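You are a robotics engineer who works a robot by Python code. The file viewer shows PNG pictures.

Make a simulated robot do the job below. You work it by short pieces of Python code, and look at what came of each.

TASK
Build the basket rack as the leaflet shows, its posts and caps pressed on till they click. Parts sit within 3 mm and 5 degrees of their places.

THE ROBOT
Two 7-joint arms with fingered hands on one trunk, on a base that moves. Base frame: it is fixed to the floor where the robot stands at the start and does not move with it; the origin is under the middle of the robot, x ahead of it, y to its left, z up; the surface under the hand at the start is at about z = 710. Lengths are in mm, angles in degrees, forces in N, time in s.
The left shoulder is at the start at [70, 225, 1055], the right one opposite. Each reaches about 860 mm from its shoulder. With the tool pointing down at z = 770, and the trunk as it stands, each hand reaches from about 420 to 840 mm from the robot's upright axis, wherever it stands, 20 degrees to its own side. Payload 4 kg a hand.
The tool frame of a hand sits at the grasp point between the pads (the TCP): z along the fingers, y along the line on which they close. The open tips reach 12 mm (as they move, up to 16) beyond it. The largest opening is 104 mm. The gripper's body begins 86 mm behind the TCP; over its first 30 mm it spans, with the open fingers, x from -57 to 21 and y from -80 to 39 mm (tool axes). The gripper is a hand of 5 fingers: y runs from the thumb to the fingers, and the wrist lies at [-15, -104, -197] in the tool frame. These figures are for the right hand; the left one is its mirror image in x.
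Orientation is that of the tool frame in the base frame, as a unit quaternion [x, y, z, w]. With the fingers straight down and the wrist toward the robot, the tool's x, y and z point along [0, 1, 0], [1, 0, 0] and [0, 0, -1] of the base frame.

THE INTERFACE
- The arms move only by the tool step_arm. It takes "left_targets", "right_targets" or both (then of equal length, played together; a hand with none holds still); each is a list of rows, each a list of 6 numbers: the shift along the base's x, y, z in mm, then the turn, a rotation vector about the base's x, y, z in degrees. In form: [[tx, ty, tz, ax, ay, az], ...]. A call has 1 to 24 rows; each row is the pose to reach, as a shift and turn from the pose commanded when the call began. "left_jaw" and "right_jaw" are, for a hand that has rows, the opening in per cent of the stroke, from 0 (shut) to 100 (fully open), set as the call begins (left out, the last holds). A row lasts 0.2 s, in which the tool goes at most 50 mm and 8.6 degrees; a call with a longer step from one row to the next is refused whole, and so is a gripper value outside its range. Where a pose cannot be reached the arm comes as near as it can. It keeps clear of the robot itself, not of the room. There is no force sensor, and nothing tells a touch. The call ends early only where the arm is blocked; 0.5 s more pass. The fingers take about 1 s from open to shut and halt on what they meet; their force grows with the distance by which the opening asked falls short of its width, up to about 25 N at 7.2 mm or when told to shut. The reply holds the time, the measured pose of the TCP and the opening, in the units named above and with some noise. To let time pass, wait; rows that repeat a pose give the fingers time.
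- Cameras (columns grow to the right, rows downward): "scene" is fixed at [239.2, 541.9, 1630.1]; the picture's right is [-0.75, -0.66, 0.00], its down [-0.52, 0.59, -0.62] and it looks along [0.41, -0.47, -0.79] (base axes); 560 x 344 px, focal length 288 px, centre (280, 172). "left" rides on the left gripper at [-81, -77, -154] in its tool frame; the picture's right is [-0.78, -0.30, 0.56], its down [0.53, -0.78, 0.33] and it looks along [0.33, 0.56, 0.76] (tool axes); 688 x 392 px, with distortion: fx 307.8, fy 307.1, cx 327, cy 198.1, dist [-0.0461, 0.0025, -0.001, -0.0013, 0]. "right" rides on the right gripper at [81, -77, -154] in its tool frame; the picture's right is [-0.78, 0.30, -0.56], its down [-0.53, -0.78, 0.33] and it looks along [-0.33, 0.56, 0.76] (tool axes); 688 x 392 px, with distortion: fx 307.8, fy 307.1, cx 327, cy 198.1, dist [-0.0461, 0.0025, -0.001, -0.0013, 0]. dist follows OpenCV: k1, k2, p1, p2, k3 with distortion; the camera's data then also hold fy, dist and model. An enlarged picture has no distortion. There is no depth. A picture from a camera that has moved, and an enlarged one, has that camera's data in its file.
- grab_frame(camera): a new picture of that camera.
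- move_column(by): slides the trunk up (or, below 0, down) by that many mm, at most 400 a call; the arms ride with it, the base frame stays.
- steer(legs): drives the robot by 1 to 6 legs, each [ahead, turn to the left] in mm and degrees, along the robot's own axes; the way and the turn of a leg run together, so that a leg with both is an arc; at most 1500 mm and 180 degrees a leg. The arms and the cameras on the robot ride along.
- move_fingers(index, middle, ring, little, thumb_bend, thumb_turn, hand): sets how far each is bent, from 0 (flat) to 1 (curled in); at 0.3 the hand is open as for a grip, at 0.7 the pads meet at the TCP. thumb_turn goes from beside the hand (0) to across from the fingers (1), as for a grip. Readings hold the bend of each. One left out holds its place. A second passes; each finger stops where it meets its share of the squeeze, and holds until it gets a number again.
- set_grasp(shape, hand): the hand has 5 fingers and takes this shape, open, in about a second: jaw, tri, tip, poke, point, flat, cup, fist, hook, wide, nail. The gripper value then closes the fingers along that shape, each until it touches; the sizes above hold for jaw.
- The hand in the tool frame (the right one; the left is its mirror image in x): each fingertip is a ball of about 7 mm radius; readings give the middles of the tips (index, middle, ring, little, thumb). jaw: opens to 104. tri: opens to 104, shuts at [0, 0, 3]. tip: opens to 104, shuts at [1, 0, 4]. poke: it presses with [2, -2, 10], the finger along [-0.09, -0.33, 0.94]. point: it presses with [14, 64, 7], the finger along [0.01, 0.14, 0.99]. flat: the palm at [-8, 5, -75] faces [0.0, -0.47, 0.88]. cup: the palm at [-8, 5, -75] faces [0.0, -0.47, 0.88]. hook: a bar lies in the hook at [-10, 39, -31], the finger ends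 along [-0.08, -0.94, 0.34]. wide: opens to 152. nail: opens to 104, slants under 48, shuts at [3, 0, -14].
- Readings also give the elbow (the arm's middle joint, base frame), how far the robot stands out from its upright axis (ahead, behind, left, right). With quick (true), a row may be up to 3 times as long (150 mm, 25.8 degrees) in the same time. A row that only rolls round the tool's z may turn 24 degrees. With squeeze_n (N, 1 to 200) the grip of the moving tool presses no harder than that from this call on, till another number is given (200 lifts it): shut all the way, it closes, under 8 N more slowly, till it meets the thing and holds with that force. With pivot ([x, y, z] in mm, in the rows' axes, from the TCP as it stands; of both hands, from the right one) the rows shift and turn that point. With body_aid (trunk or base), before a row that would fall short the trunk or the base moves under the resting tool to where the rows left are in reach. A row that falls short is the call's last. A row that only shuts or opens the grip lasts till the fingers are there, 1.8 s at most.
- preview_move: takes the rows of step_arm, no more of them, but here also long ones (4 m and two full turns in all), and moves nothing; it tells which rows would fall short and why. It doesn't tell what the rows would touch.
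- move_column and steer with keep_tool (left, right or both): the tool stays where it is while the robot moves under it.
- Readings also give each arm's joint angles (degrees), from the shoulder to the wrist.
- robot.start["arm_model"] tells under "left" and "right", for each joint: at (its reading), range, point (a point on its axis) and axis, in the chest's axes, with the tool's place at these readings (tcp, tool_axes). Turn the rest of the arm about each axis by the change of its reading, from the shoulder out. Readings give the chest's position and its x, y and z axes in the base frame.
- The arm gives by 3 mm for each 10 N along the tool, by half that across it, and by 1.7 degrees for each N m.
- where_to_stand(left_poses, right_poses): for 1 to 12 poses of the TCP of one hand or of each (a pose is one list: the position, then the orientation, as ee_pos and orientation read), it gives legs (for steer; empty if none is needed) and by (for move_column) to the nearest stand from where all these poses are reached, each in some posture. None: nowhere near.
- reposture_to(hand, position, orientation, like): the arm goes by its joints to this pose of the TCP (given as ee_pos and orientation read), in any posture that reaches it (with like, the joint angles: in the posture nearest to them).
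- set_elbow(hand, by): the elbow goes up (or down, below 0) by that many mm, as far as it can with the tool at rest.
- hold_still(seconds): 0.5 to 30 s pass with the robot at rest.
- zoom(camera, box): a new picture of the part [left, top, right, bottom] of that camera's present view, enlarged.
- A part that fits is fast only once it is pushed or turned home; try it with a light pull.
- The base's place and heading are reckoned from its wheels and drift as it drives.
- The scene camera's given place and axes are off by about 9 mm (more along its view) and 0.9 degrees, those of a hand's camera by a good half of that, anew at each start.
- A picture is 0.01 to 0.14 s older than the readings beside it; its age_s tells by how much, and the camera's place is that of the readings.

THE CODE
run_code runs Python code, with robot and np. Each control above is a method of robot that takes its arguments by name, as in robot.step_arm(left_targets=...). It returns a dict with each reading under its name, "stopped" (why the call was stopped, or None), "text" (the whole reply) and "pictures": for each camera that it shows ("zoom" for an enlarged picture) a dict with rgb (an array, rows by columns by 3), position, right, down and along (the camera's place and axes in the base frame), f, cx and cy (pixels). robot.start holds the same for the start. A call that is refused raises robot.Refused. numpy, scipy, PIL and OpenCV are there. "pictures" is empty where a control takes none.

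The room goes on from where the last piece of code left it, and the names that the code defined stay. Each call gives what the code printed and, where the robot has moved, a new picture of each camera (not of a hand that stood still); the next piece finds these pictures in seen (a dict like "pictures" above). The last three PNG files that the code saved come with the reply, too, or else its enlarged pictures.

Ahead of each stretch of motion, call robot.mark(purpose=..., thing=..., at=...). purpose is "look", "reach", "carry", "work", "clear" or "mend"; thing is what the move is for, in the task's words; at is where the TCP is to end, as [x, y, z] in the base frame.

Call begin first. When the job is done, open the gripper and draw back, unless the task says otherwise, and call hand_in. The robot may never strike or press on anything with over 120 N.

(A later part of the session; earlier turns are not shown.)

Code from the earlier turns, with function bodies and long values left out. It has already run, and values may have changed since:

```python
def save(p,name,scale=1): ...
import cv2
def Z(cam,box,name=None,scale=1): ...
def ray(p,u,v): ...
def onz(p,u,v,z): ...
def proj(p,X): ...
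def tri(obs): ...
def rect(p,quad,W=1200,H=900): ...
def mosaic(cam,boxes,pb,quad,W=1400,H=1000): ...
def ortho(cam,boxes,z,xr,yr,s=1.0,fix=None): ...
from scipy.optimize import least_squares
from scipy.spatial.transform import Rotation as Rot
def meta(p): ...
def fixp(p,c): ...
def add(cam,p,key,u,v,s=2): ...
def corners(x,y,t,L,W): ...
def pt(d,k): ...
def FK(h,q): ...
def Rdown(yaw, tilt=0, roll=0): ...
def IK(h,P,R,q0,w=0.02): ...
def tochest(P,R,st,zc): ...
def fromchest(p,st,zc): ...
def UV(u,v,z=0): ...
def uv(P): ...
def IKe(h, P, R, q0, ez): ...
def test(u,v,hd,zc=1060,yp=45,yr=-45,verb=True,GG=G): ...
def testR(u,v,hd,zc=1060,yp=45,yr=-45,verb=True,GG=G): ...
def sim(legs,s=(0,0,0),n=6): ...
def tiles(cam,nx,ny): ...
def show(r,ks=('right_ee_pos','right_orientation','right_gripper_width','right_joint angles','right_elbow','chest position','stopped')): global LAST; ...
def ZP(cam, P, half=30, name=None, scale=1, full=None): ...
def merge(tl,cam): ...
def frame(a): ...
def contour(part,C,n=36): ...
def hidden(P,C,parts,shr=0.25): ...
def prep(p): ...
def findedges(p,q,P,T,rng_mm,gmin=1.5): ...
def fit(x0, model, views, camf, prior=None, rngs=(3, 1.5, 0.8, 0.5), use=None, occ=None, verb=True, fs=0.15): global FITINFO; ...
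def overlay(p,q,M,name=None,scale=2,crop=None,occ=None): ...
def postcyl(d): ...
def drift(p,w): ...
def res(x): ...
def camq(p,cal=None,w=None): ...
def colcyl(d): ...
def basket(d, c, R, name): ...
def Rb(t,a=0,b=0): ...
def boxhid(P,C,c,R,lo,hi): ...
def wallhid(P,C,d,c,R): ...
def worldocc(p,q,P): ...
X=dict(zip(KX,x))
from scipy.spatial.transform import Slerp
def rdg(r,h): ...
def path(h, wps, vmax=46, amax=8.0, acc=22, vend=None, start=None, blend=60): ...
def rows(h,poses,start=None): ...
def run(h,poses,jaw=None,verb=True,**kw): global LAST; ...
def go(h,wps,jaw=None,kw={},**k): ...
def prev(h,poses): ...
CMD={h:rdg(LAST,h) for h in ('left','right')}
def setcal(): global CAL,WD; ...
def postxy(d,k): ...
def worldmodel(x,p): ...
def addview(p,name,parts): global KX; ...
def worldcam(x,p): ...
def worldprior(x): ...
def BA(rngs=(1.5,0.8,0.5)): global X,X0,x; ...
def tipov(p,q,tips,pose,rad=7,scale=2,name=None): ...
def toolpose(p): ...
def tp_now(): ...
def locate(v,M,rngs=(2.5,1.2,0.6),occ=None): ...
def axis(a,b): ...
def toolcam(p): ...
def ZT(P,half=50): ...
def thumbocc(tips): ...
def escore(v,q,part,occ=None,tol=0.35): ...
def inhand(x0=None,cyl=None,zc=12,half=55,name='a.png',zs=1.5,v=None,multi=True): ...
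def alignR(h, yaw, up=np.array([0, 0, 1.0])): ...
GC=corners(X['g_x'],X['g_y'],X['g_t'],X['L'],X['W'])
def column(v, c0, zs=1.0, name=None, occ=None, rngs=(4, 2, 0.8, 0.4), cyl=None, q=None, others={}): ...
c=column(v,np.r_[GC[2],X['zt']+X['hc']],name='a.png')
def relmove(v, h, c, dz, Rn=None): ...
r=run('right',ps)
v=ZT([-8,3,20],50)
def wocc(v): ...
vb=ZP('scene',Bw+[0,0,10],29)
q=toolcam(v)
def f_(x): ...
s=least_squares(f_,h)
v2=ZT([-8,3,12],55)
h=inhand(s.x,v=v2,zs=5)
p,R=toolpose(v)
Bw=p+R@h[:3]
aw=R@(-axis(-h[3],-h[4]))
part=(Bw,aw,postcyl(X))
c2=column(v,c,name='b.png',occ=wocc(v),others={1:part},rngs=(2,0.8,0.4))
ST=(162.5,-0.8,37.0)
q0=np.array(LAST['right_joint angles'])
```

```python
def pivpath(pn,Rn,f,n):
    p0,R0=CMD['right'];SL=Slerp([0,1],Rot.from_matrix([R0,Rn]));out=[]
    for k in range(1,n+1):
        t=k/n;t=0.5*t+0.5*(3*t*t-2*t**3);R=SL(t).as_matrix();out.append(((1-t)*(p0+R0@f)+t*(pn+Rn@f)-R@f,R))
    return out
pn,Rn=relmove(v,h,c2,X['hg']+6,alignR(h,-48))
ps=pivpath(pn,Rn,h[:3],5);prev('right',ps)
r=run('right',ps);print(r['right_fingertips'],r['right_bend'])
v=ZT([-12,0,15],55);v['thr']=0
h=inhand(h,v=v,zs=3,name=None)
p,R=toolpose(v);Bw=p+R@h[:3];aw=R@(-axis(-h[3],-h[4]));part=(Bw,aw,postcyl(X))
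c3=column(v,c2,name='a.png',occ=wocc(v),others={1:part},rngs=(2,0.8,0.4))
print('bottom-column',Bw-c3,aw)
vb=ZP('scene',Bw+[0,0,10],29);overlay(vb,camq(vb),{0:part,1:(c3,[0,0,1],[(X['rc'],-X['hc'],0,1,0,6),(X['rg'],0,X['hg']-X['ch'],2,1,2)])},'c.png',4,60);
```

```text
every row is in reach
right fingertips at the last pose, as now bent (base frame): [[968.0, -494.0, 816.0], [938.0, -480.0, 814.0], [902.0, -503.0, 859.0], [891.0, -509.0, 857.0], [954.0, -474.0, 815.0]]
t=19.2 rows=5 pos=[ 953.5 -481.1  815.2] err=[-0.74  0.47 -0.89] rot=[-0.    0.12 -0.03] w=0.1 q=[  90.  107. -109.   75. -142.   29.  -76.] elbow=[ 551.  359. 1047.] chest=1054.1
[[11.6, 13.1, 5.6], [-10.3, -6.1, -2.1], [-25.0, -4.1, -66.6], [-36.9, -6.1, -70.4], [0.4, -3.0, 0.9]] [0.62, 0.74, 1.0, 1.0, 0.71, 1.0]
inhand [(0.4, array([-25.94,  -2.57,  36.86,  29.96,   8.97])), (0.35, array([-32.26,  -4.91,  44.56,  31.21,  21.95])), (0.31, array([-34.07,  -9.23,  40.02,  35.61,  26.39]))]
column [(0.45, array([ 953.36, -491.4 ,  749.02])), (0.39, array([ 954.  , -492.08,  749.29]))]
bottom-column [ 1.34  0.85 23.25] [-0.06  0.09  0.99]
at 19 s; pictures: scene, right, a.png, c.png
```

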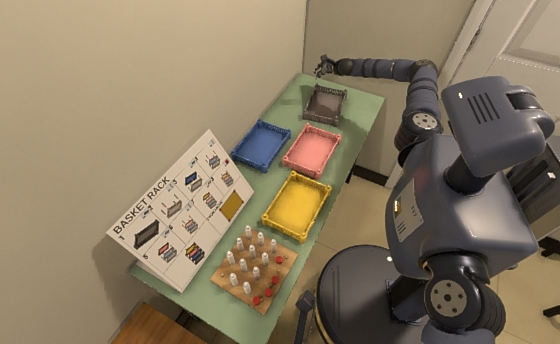

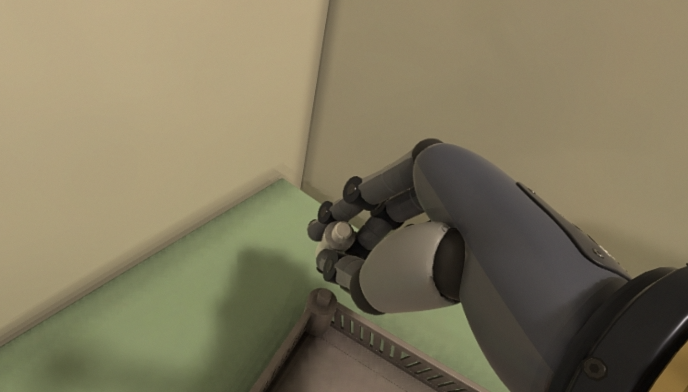

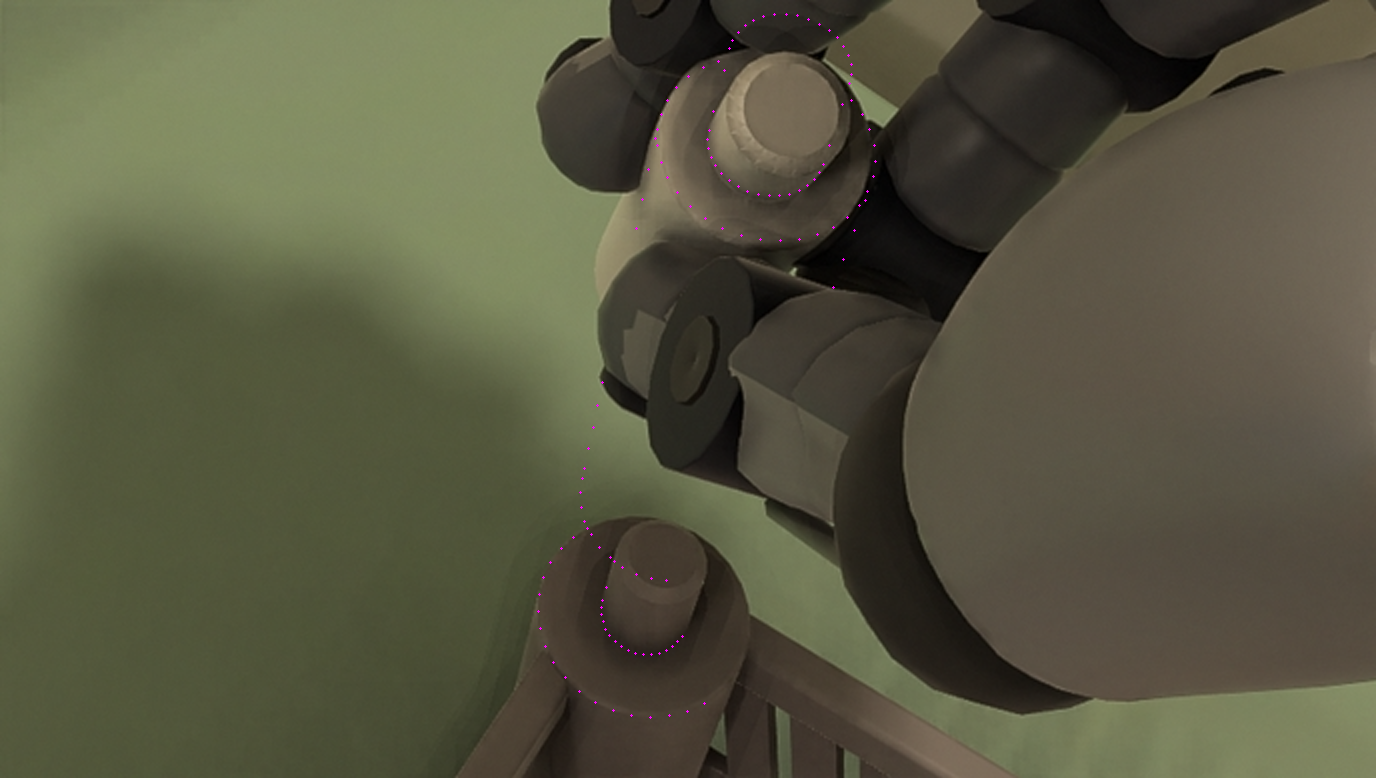

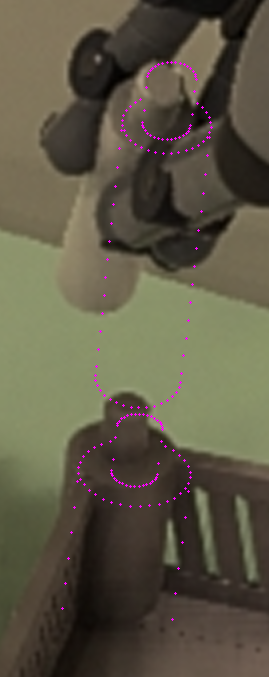

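```python
p0,R0=CMD['right'];gc=np.array([X['g_x'],X['g_y'],0]);d=gc-np.r_[c2[:2],0];d/=np.linalg.norm(d)
r=run('right',[(p0+d*s+[0,0,z],R0) for s,z in ((15,3),(45,0),(70,-10),(80,-18))]);print(r['right_fingertips'],r['right_bend'])
save(ZT([-8,0,15],55),'a.png',1.5)
r=run('right',[CMD['right']]*3,squeeze_n=7);print(r['right_fingertips'],r['right_bend'])
save(ZT([-8,0,15],55),'b.png',1.5)
save(ZP('scene',CMD['right'][0],25),'c.png',1.5)
```

```text
t=20.5 rows=4 pos=[ 884.1 -438.7  797.5] err=[-2.    0.95 -0.59] rot=[ 0.04 -0.01  0.01] w=0.1 q=[  94.  118. -114.   96. -157.   39.  -65.] elbow=[ 552.  292. 1036.] chest=1054.2
[[13.2, 7.8, 5.2], [-10.2, -2.1, 1.0], [-25.0, -4.1, -66.6], [-36.9, -6.1, -70.4], [2.9, 5.0, -0.4]] [0.66, 0.73, 1.0, 1.0, 0.74, 1.0]
t=21.6 rows=3 pos=[ 884.4 -438.9  797.5] err=[-1.7   0.75 -0.59] rot=[0.04 0.14 0.24] w=0.1 q=[  94.  118. -114.   96. -157.   39.  -65.] elbow=[ 552.  296. 1036.] chest=1054.2
[[13.7, 15.1, 6.5], [-10.3, -10.2, -3.0], [-25.0, -4.1, -66.6], [-36.9, -6.1, -70.4], [2.3, 1.0, -0.7]] [0.59, 0.76, 1.0, 1.0, 0.73, 1.0]
at 22 s; pictures: scene, right, a.png, b.png, c.png
```

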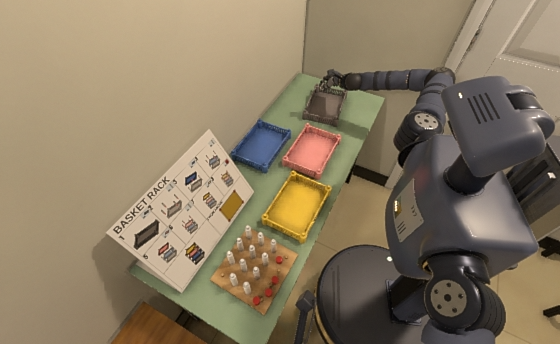

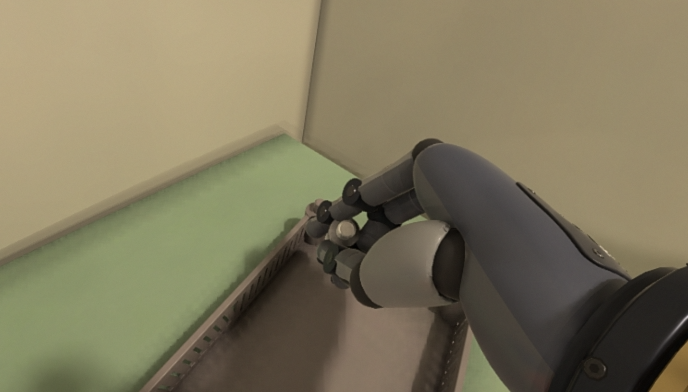

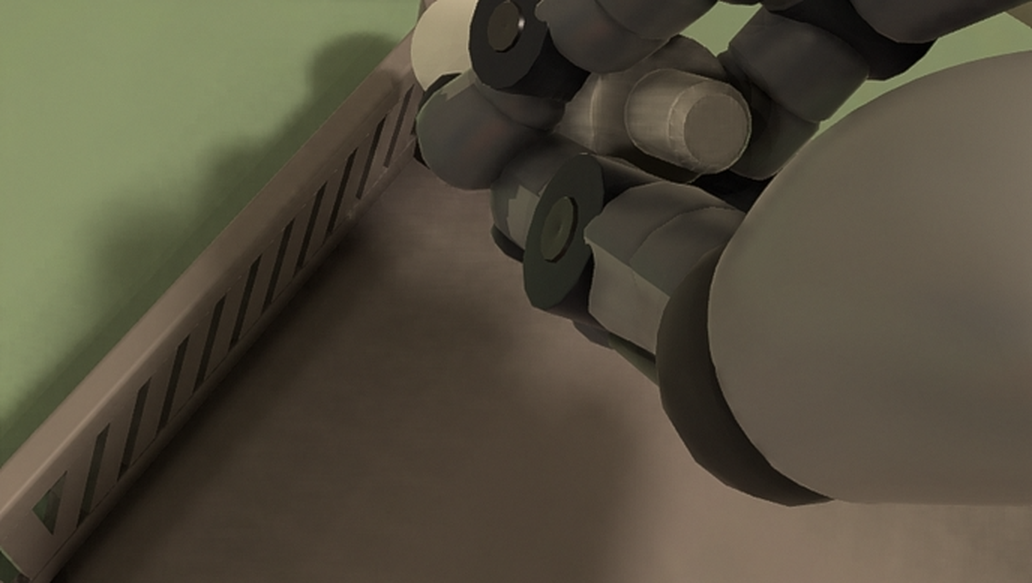

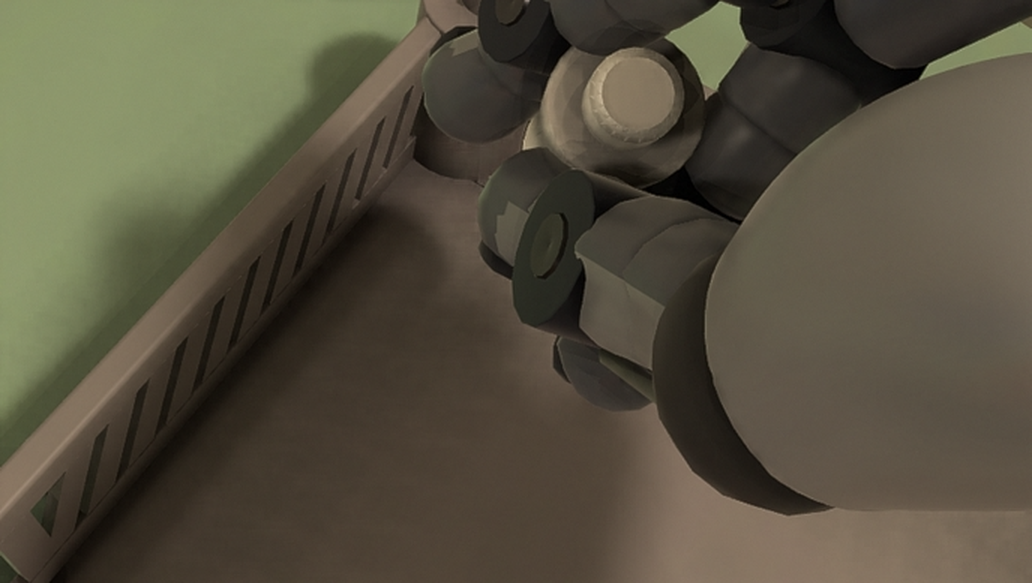

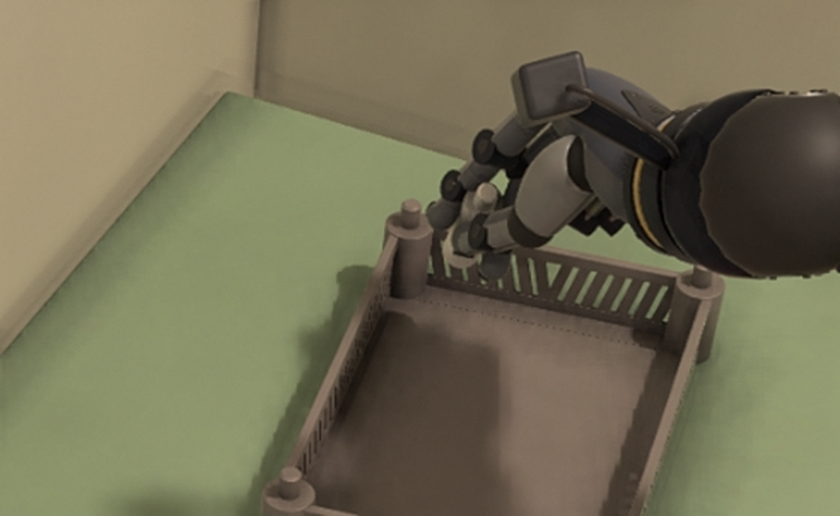

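```python
r=robot.move_fingers(index=0.60,middle=0.76,thumb_bend=0.73,hand='right');show(r,('time_s','right_fingertips','right_bend','right_gripper_width'))
save(ZT([-8,0,15],55),'a.png',1.5)
r=robot.hold_still(seconds=0.7);show(r,('time_s','right_fingertips','right_bend','right_gripper_width'))
v=ZT([-8,5,5],45);save(v,'b.png',2)
vb=ZP('scene',CMD['right'][0],20);save(vb,'c.png',2)
```

```text
{'time_s': 22.5, 'right_fingertips': [[13.7, 16.8, 6.8], [-10.3, -10.2, -3.0], [-25.0, -4.1, -66.6], [-36.9, -6.1, -70.4], [1.8, 0.3, -0.4]], 'right_bend': [0.57, 0.76, 1.0, 1.0, 0.74, 1.0], 'right_gripper_width': 6.8}
{'time_s': 23.3, 'right_fingertips': [[13.4, 17.8, 6.9], [-10.2, -8.2, -2.3], [-25.0, -4.1, -66.6], [-36.9, -6.1, -70.4], [1.8, 0.3, -0.4]], 'right_bend': [0.57, 0.75, 1.0, 1.0, 0.74, 1.0], 'right_gripper_width': 7.0}
at 23 s; pictures: scene, right, a.png, b.png, c.png
```

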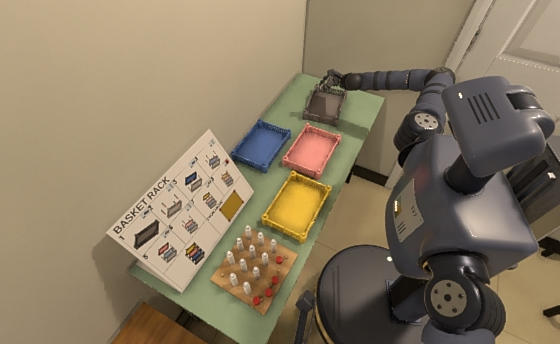

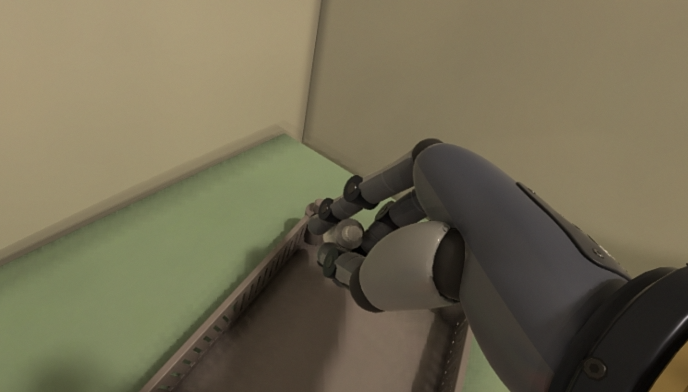

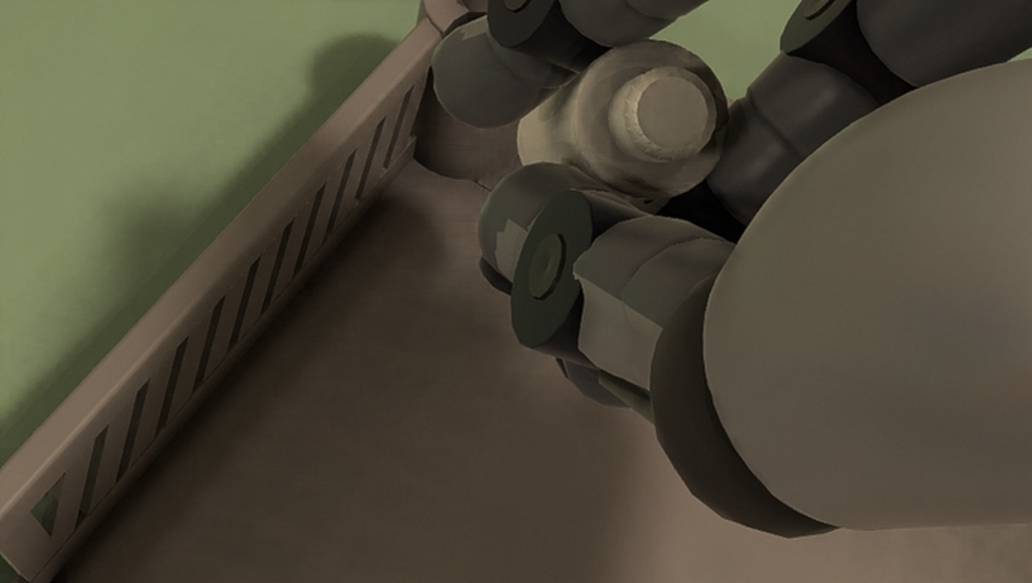

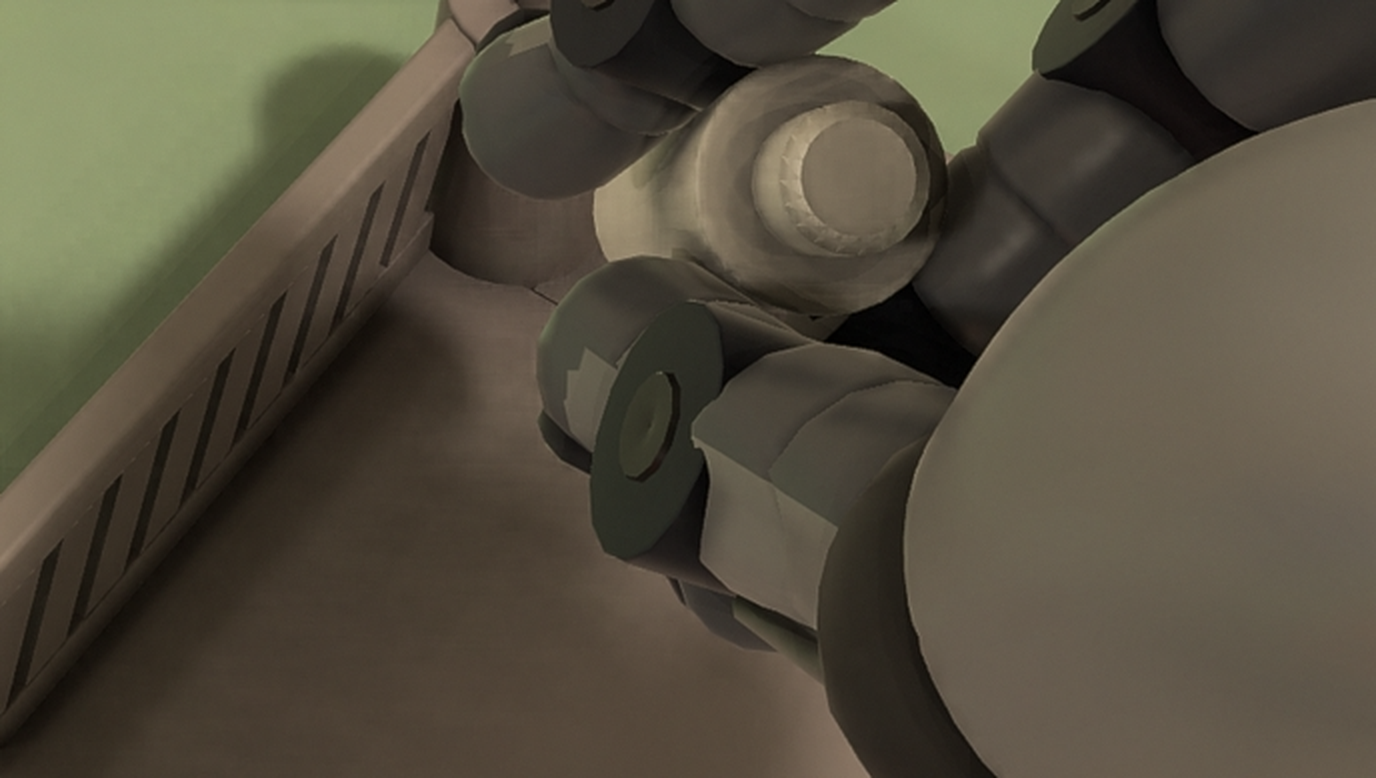

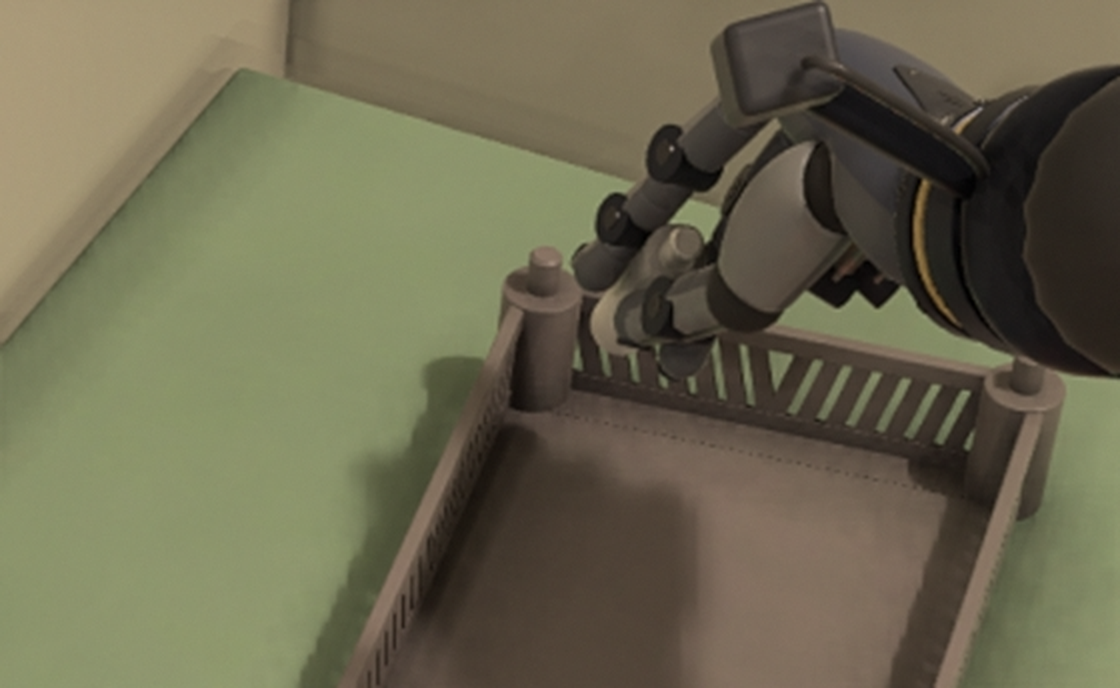

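```python
q=toolcam(v)
def f_(x):
    a=-axis(-x[3],-x[4]);P=np.array([x[:3],x[:3]+a*X['hp'],x[:3]+a*(X['hp']+X['hg'])])
    return np.r_[(proj(q,P)-np.array([(688,212),(822,184),(860,177)])/2).ravel(),(np.linalg.norm(P[1]-q['position'])-9.04*q['f']/63)*1.0]
s=least_squares(f_,[-20,25,45,22,-20]);print(s.x,s.fun)
h=inhand(s.x,v=v,zs=5)
p,R=toolpose(v);Bw=p+R@h[:3];aw=R@(-axis(-h[3],-h[4]));part=(Bw,aw,postcyl(X));print(Bw,aw)
overlay(vb,camq(vb),{0:part,1:(c2,[0,0,1],[(X['rc'],-X['hc'],0,1,0,6),(X['rg'],0,X['hg']-X['ch'],2,1,2)])},'c.png',4,60);
q0=np.array(LAST['right_joint angles'])
for yaw in (-15,-27,-40,-55):
    pn,Rn=relmove(v,h,c2,X['hg']+5,alignR(h,yaw))
    pc,Rc=tochest(pn,Rn,ST,1055.8);qq,e=IK('right',pc,Rc,q0)
    pts=FK('right',qq)[2];print(yaw,round(e,1),qq.round(),'elbow',uv(fromchest(pts[3],ST,1055.8)).round(),'wrist',uv(fromchest(pts[5],ST,1055.8)).round(),np.degrees(Rot.from_matrix(Rn@CMD['right'][1].T).magnitude()))
```

```text
[-23.55  39.24  42.66  20.02 -23.94] [-0.09 -0.03  0.45  0.13 -0.35 -0.1  -0.01]
inhand [(0.8, array([-23.19,  35.93,  40.15,  21.24, -22.55])), (0.79, array([-23.37,  36.2 ,  40.12,  21.37, -22.77])), (0.79, array([-23.28,  36.12,  39.92,  21.39, -22.82]))]
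[ 912.89 -475.89  762.29] [-0.46  0.37  0.81]
-15 30.1 [ -64.  106.  -19.   19. -162.  -64.  -22.] elbow [ 488.  505. 1075.] wrist [ 729.  695. 1029.] 54.174819739996956
-27 22.3 [  34.   83.  -21.   26.  -89.   70. -170.] elbow [ 510.  470. 1028.] wrist [ 718.  700. 1027.] 46.095170892872616
-40 2.4 [  75.   77.  -63.    8.  -86.   70. -169.] elbow [ 482.  513. 1040.] wrist [ 723.  708. 1026.] 39.508281420124256
-55 0.1 [  93.   88. -103.   32.  -75.   61. -139.] elbow [ 514.  464. 1053.] wrist [ 702.  710. 1026.] 36.277639478970926
at 23 s; pictures: a.png, c.png
```

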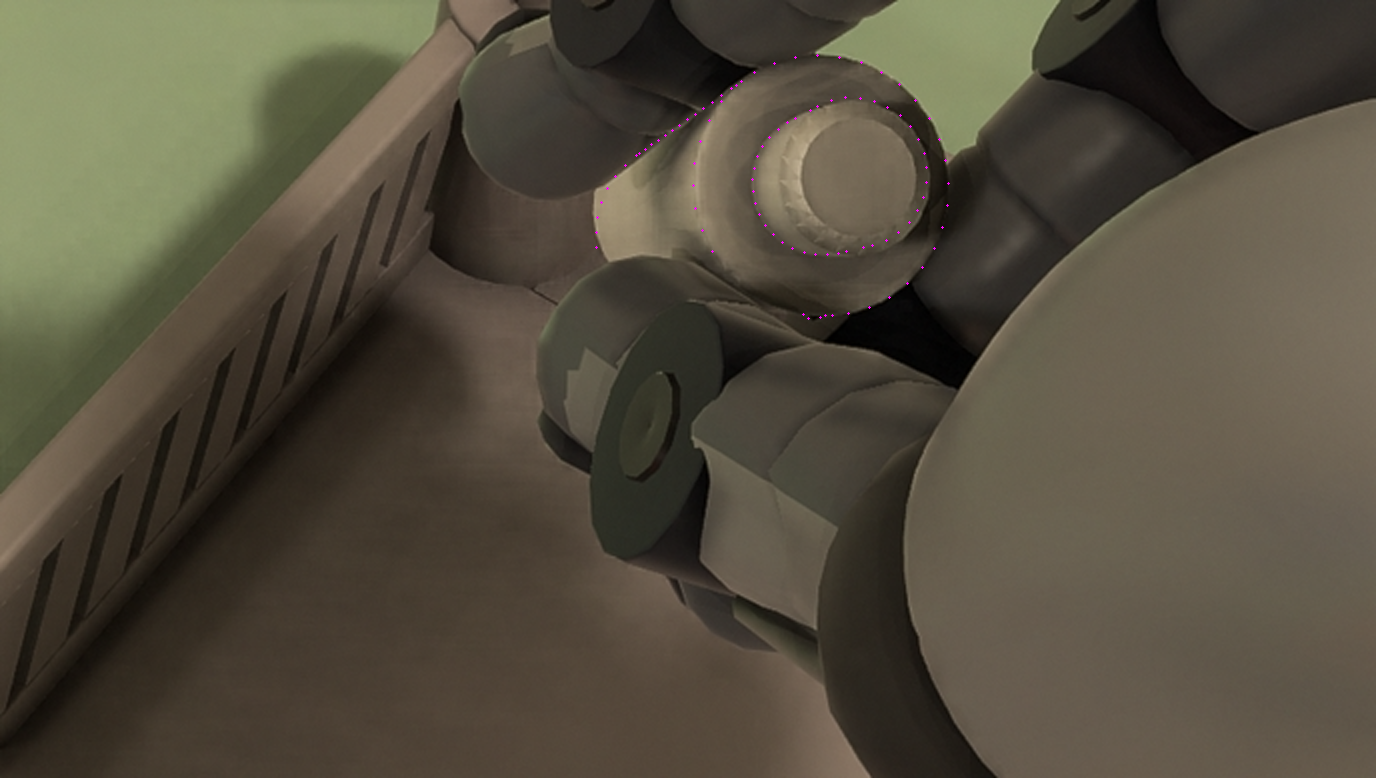

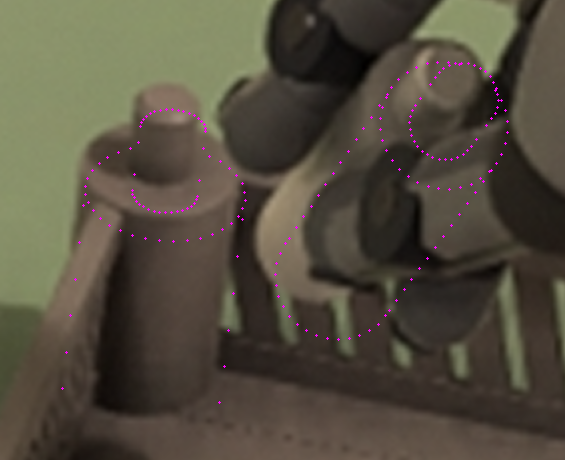

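```python
pn,Rn=relmove(v,h,c2,X['hg']+7,alignR(h,-62))
ps=pivpath(pn,Rn,h[:3],7)
ps=[(p+[0,0,10*np.sin(np.pi*(k+1)/7)],R) for k,(p,R) in enumerate(ps)]
prev('right',ps)
r=run('right',ps);print(r['right_fingertips'],r['right_bend'])
v=ZT([-10,15,10],45);v['thr']=0
h=inhand(h,v=v,zs=3,name=None)
p,R=toolpose(v);Bw=p+R@h[:3];aw=R@(-axis(-h[3],-h[4]));part=(Bw,aw,postcyl(X))
COL=[(X['rc'],-X['hc'],0,1,0,6),(X['rg'],0,X['hg']-X['ch'],2,1,2)]
overlay(v,camq(v),{0:part,1:(c2,[0,0,1],COL)},'a.png')
print('bottom-column',Bw-c2,aw)
vb=ZP('scene',Bw+[0,0,10],29);overlay(vb,camq(vb),{0:part,1:(c2,[0,0,1],COL)},'c.png',4,60);
```

```text
every row is in reach
right fingertips at the last pose, as now bent (base frame): [[974.0, -478.0, 816.0], [940.0, -470.0, 827.0], [921.0, -510.0, 875.0], [909.0, -515.0, 876.0], [955.0, -471.0, 825.0]]
t=25.2 rows=7 pos=[ 953.5 -470.7  823.9] err=[-0.09  2.   -0.02] rot=[ 0.22 -0.    0.2 ] w=7.1 q=[  85.   90.  -93.   37.  -83.   61. -127.] elbow=[ 520.  452. 1051.] chest=1054.2
[[13.4, 17.8, 6.9], [-10.0, -7.7, -3.0], [-25.0, -4.1, -66.6], [-36.9, -6.1, -70.4], [1.8, 0.3, -0.4]] [0.57, 0.75, 1.0, 1.0, 0.74, 1.0]
inhand [(0.76, array([-22.73,  36.72,  36.52,  22.06, -24.98])), (0.75, array([-22.9 ,  36.93,  36.66,  22.12, -25.05])), (0.74, array([-23.57,  37.95,  38.43,  21.97, -24.86]))]
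bottom-column [ 1.52 -2.04 23.05] [-0.01  0.04  1.  ]
at 25 s; pictures: scene, right, a.png, c.png
```

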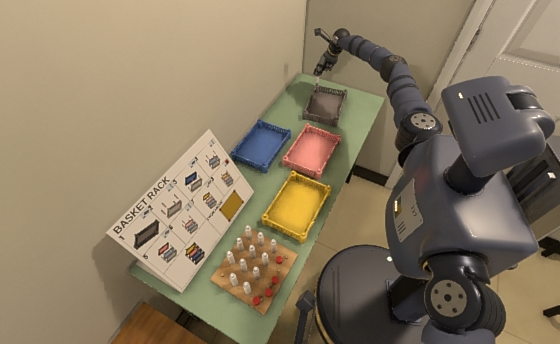

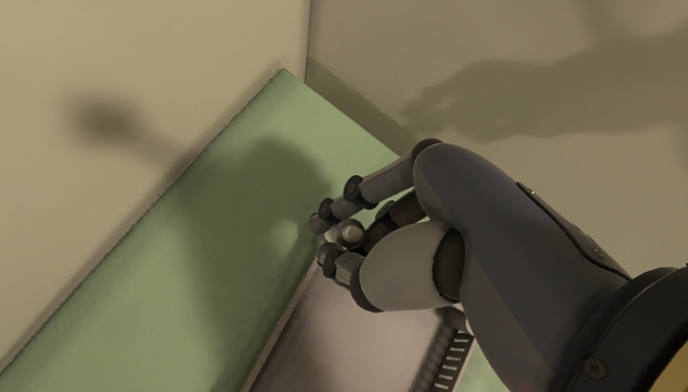

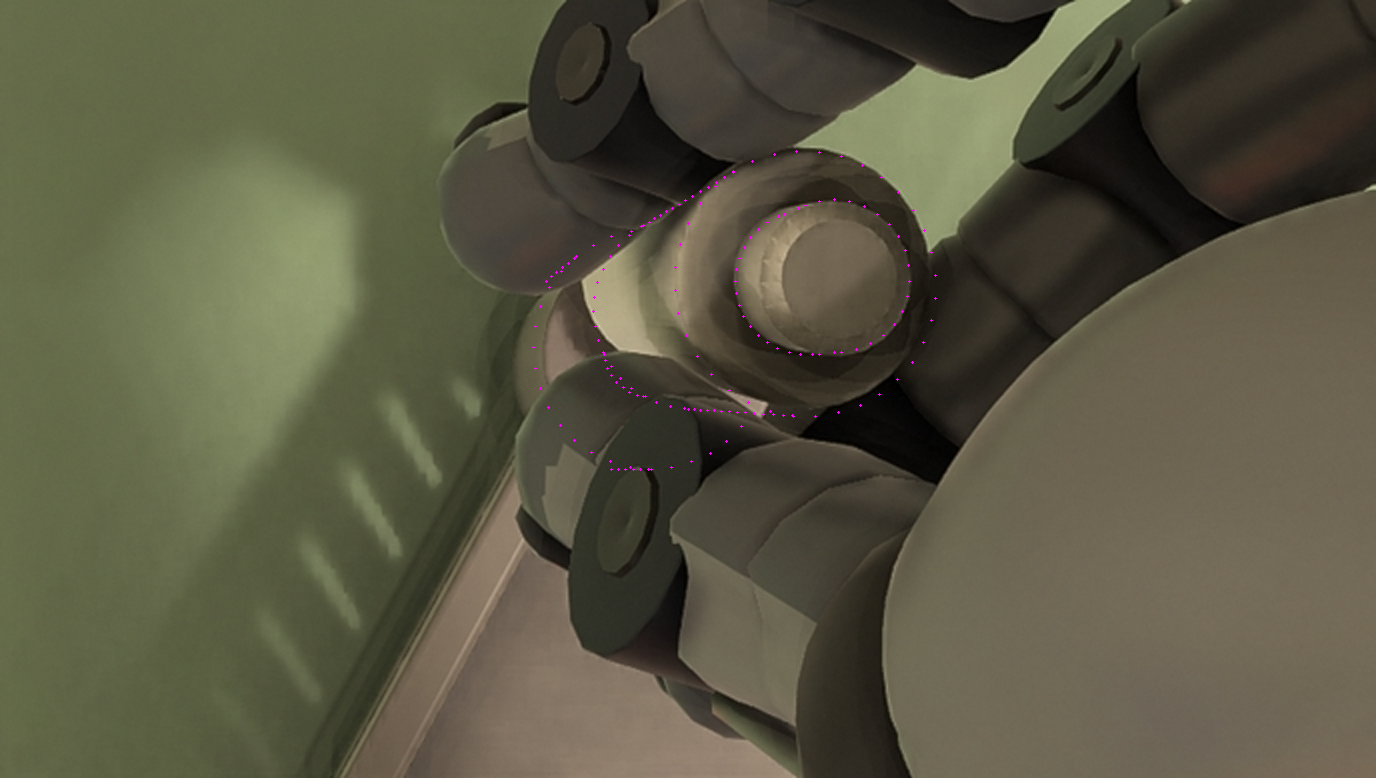

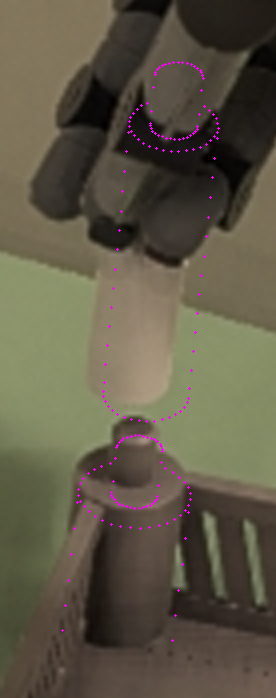

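```python
def polyocc(polys):
    def occ(p,q,P):
        o=np.zeros(len(P),bool)
        if id(p) not in polys: return o
        x=proj(q,P)*2
        for pl in polys[id(p)]:
            pl=np.array(pl,np.float32);o|=np.array([cv2.pointPolygonTest(pl,(float(a),float(b)),False)>=0 for a,b in x])
        return o
    return occ
def joint(v,vs,B,a,c,occ,sh=(0,0,0),cyl=None,rngs=(2,1,0.6,0.4),col=None):
    cyl=cyl or postcyl(X);qv,qs=camq(v),camq(vs);col=col or COL
    x0=np.r_[B,np.degrees(np.arctan(a[:2]/a[2])),c,sh]
    def md(x,p): return {0:(x[:3],axis(x[3],x[4]),cyl),1:(x[5:8],[0,0,1],col)}
    def cf(x,p):
        if p is v: return qv
        q=dict(qs);q['position']=qs['position']+x[8:11];return q
    xx=fit(x0,md,[v,vs],cf,lambda x:np.r_[(x[5:8]-x0[5:8])/1.5*0.5,(x[8:]-x0[8:])/4*0.5],rngs=rngs,occ=occ)
    overlay(v,cf(xx,v),md(xx,v),'a.png',occ=occ);overlay(vs,cf(xx,vs),md(xx,vs),'c.png',5,80,occ=occ)
    J=FITINFO[2].jac;Cv=np.linalg.inv(J.T@J);A=np.zeros((3,11));A[:,:3]=np.eye(3);A[:,5:8]=-np.eye(3)
    print('foot-col',xx[:3]-xx[5:8],'+-',np.sqrt(np.diag(A@Cv@A.T)),'tilt',xx[3:5],'col',xx[5:8],'shift',xx[8:])
    return xx
vs=ZP('scene',Bw+[0,0,-10],29);vs['thr']=0
qs=camq(vs);yb=proj(qs,Bw+[0,0,36])[0,1]*2
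occ=polyocc({id(v):[[(430,100),(760,100),(745,165),(690,208),(580,283),(530,300),(430,250)],[(505,430),(545,365),(610,345),(670,355),(770,395),(810,430),(950,480),(700,700),(500,560)]],id(vs):[[(0,0),(1200,0),(1200,yb),(0,yb)]]})
sh0=-(np.array(qs['right'])*(-6/4)+np.array(qs['down'])*(-18/4))*1500/qs['f']
xx=joint(v,vs,Bw+[-1,1.5,-2],aw,c2,occ,sh0)
print(camq(v)['right'],camq(v)['down'],camq(v)['along'])
```

```text
n 180 med|r| mm 0.148 inl 0.72
foot-col [ 4.95 -1.59 18.39] +- [1.56 2.18 1.84] tilt [-3.34  2.7 ] col [ 954.8  -492.41  751.13] shift [-3.6   0.81  0.44]
[-0.6  -0.79  0.11] [-0.8   0.57 -0.18] [ 0.08 -0.2  -0.98]
at 25 s; pictures: a.png, c.png
```

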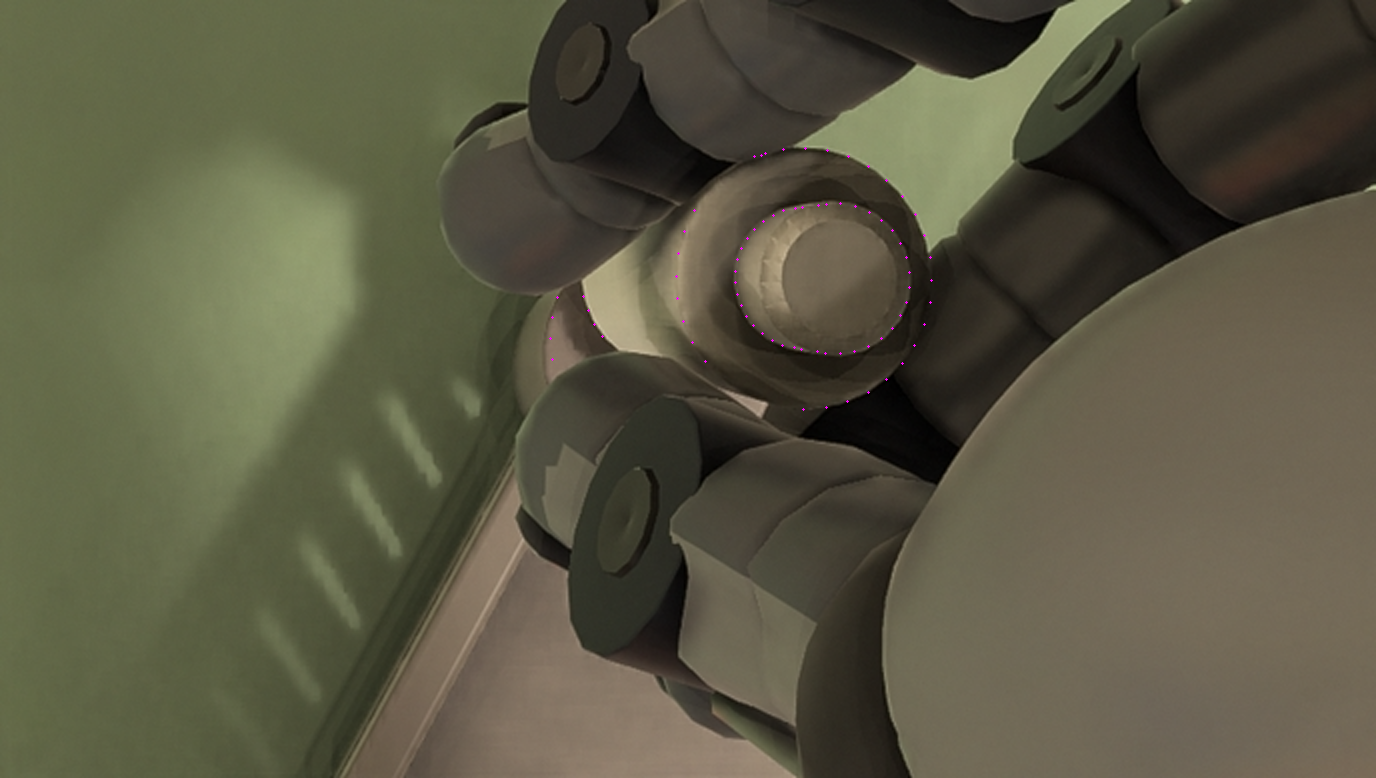

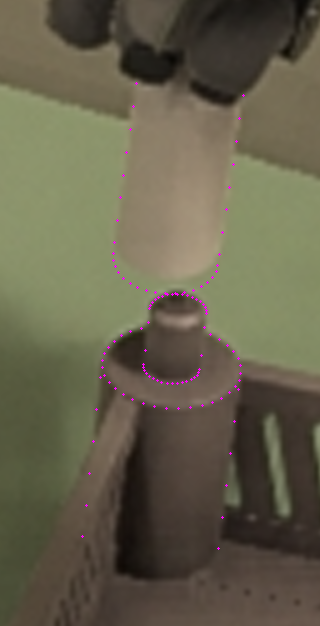

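```python
v6=Z('right',[290,203,405,268]);v6['cam']='right';v6['thr']=0
v7=Z('right',[400,280,515,392]);v7['cam']='right';v7['thr']=0
def gam(p,g=0.6):
    q=dict(p);q['rgb']=(255*(p['rgb']/255.)**g).astype(np.uint8);q.pop('g',None);return q
gm={i:(np.r_[GC[i]+(c2[:2]-GC[2]),c2[2]],[0,0,1],COL) for i in range(4)}
overlay(gam(v7),camq(v7),gm,'b.png')
overlay(gam(v6),camq(v6),{0:(xx[:3],axis(xx[3],xx[4]),postcyl(X)),1:gm[2]},'a.png');
```

```text
at 25 s; pictures: b.png, a.png
```

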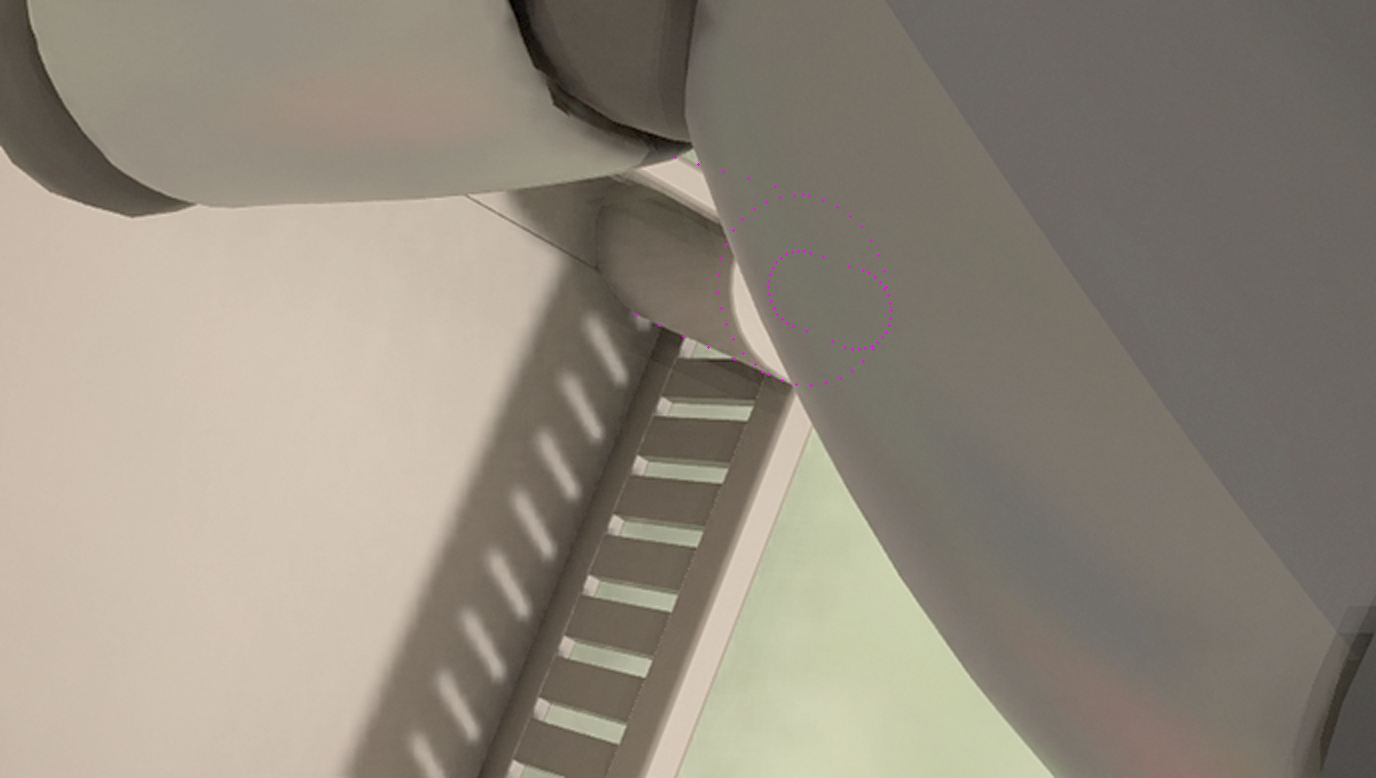

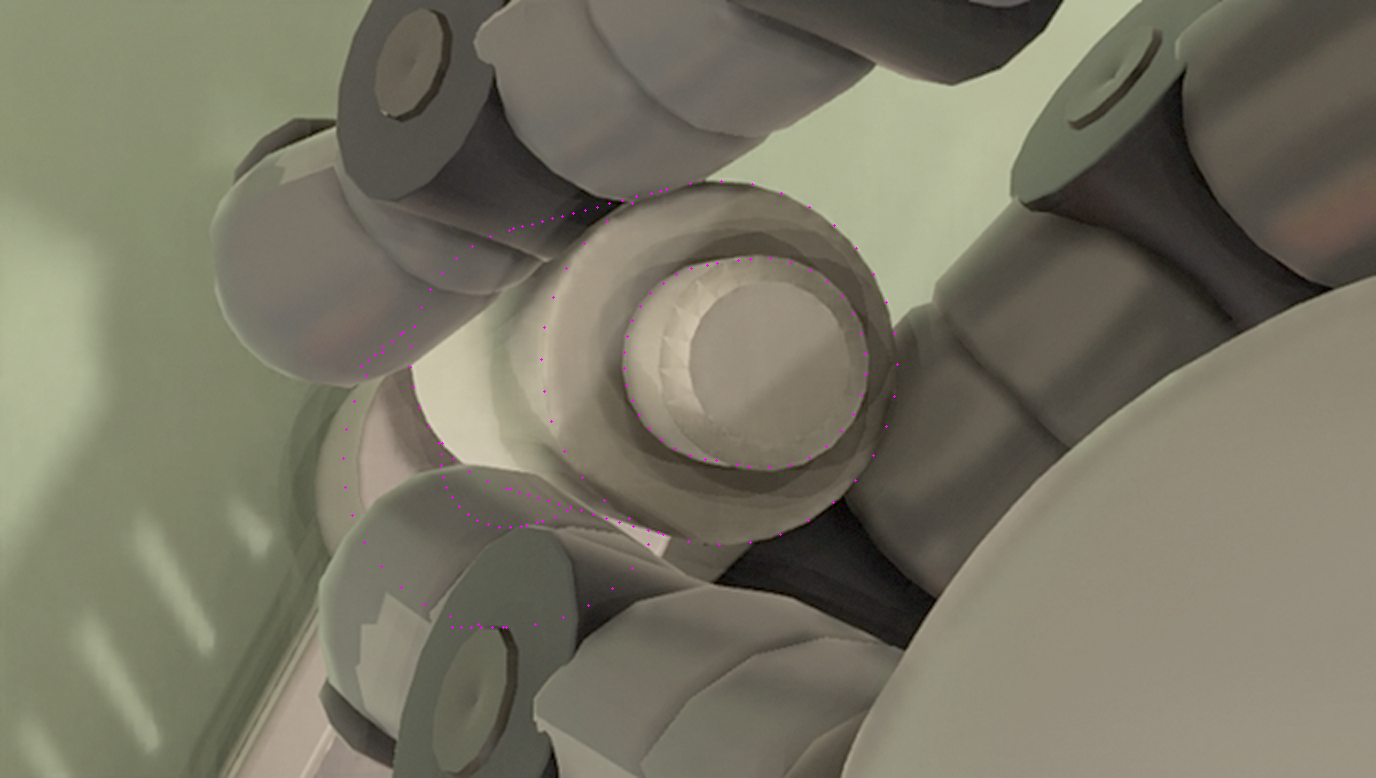

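```python
cc=np.array([954.6,-491.5,749.3])
v6g=gam(v6,0.7)
occ=polyocc({id(v6g):[[(200,100),(760,100),(760,170),(640,208),(550,268),(415,372),(350,395),(200,330)],[(310,590),(370,495),(450,455),(540,465),(640,520),(720,580),(950,680),(700,778),(300,778)]],id(vs):[[(0,0),(1200,0),(1200,yb),(0,yb)]]})
cyl2=[(X['rp'],0,X['hp'],1,1,14),(X['rg'],X['hp'],X['hp']+X['hg']-1,1,1,2),(X['rg']-0.95,X['hp']+X['hg']-1,X['hp']+X['hg'],1,0,0)]
qv,qs=camq(v6g),camq(vs)
def md(x,p): return {0:(x[:3],axis(x[3],x[4]),cyl2 if p is v6g else postcyl(X)),1:(cc,[0,0,1],COL)}
def cf(x,p):
    if p is v6g: return qv
    q=dict(qs);q['position']=qs['position']+x[5:8];return q
x0=np.r_[xx[:3]+[0,0,1],xx[3:5],-(np.array(qs['right'])*(-6/4)+np.array(qs['down'])*(-19/4))*1500/qs['f']]
x2=fit(x0,md,[v6g,vs],cf,lambda x:(x[5:]-x0[5:])/4*0.5,rngs=(1.2,0.8,0.5,0.3),occ=occ,use=lambda p,k:p is vs or k==0)
print(x2,x2[:3]-cc)
overlay(v6g,qv,md(x2,v6g),'a.png',occ=occ);overlay(vs,cf(x2,vs),md(x2,vs),'c.png',5,80,occ=occ);
```

```text
n 228 med|r| mm 0.114 inl 0.82
[ 960.34 -494.12  770.04   -3.85    2.91   -4.08    2.2    -1.03] [ 5.74 -2.62 20.74]
at 25 s; pictures: a.png, c.png
```

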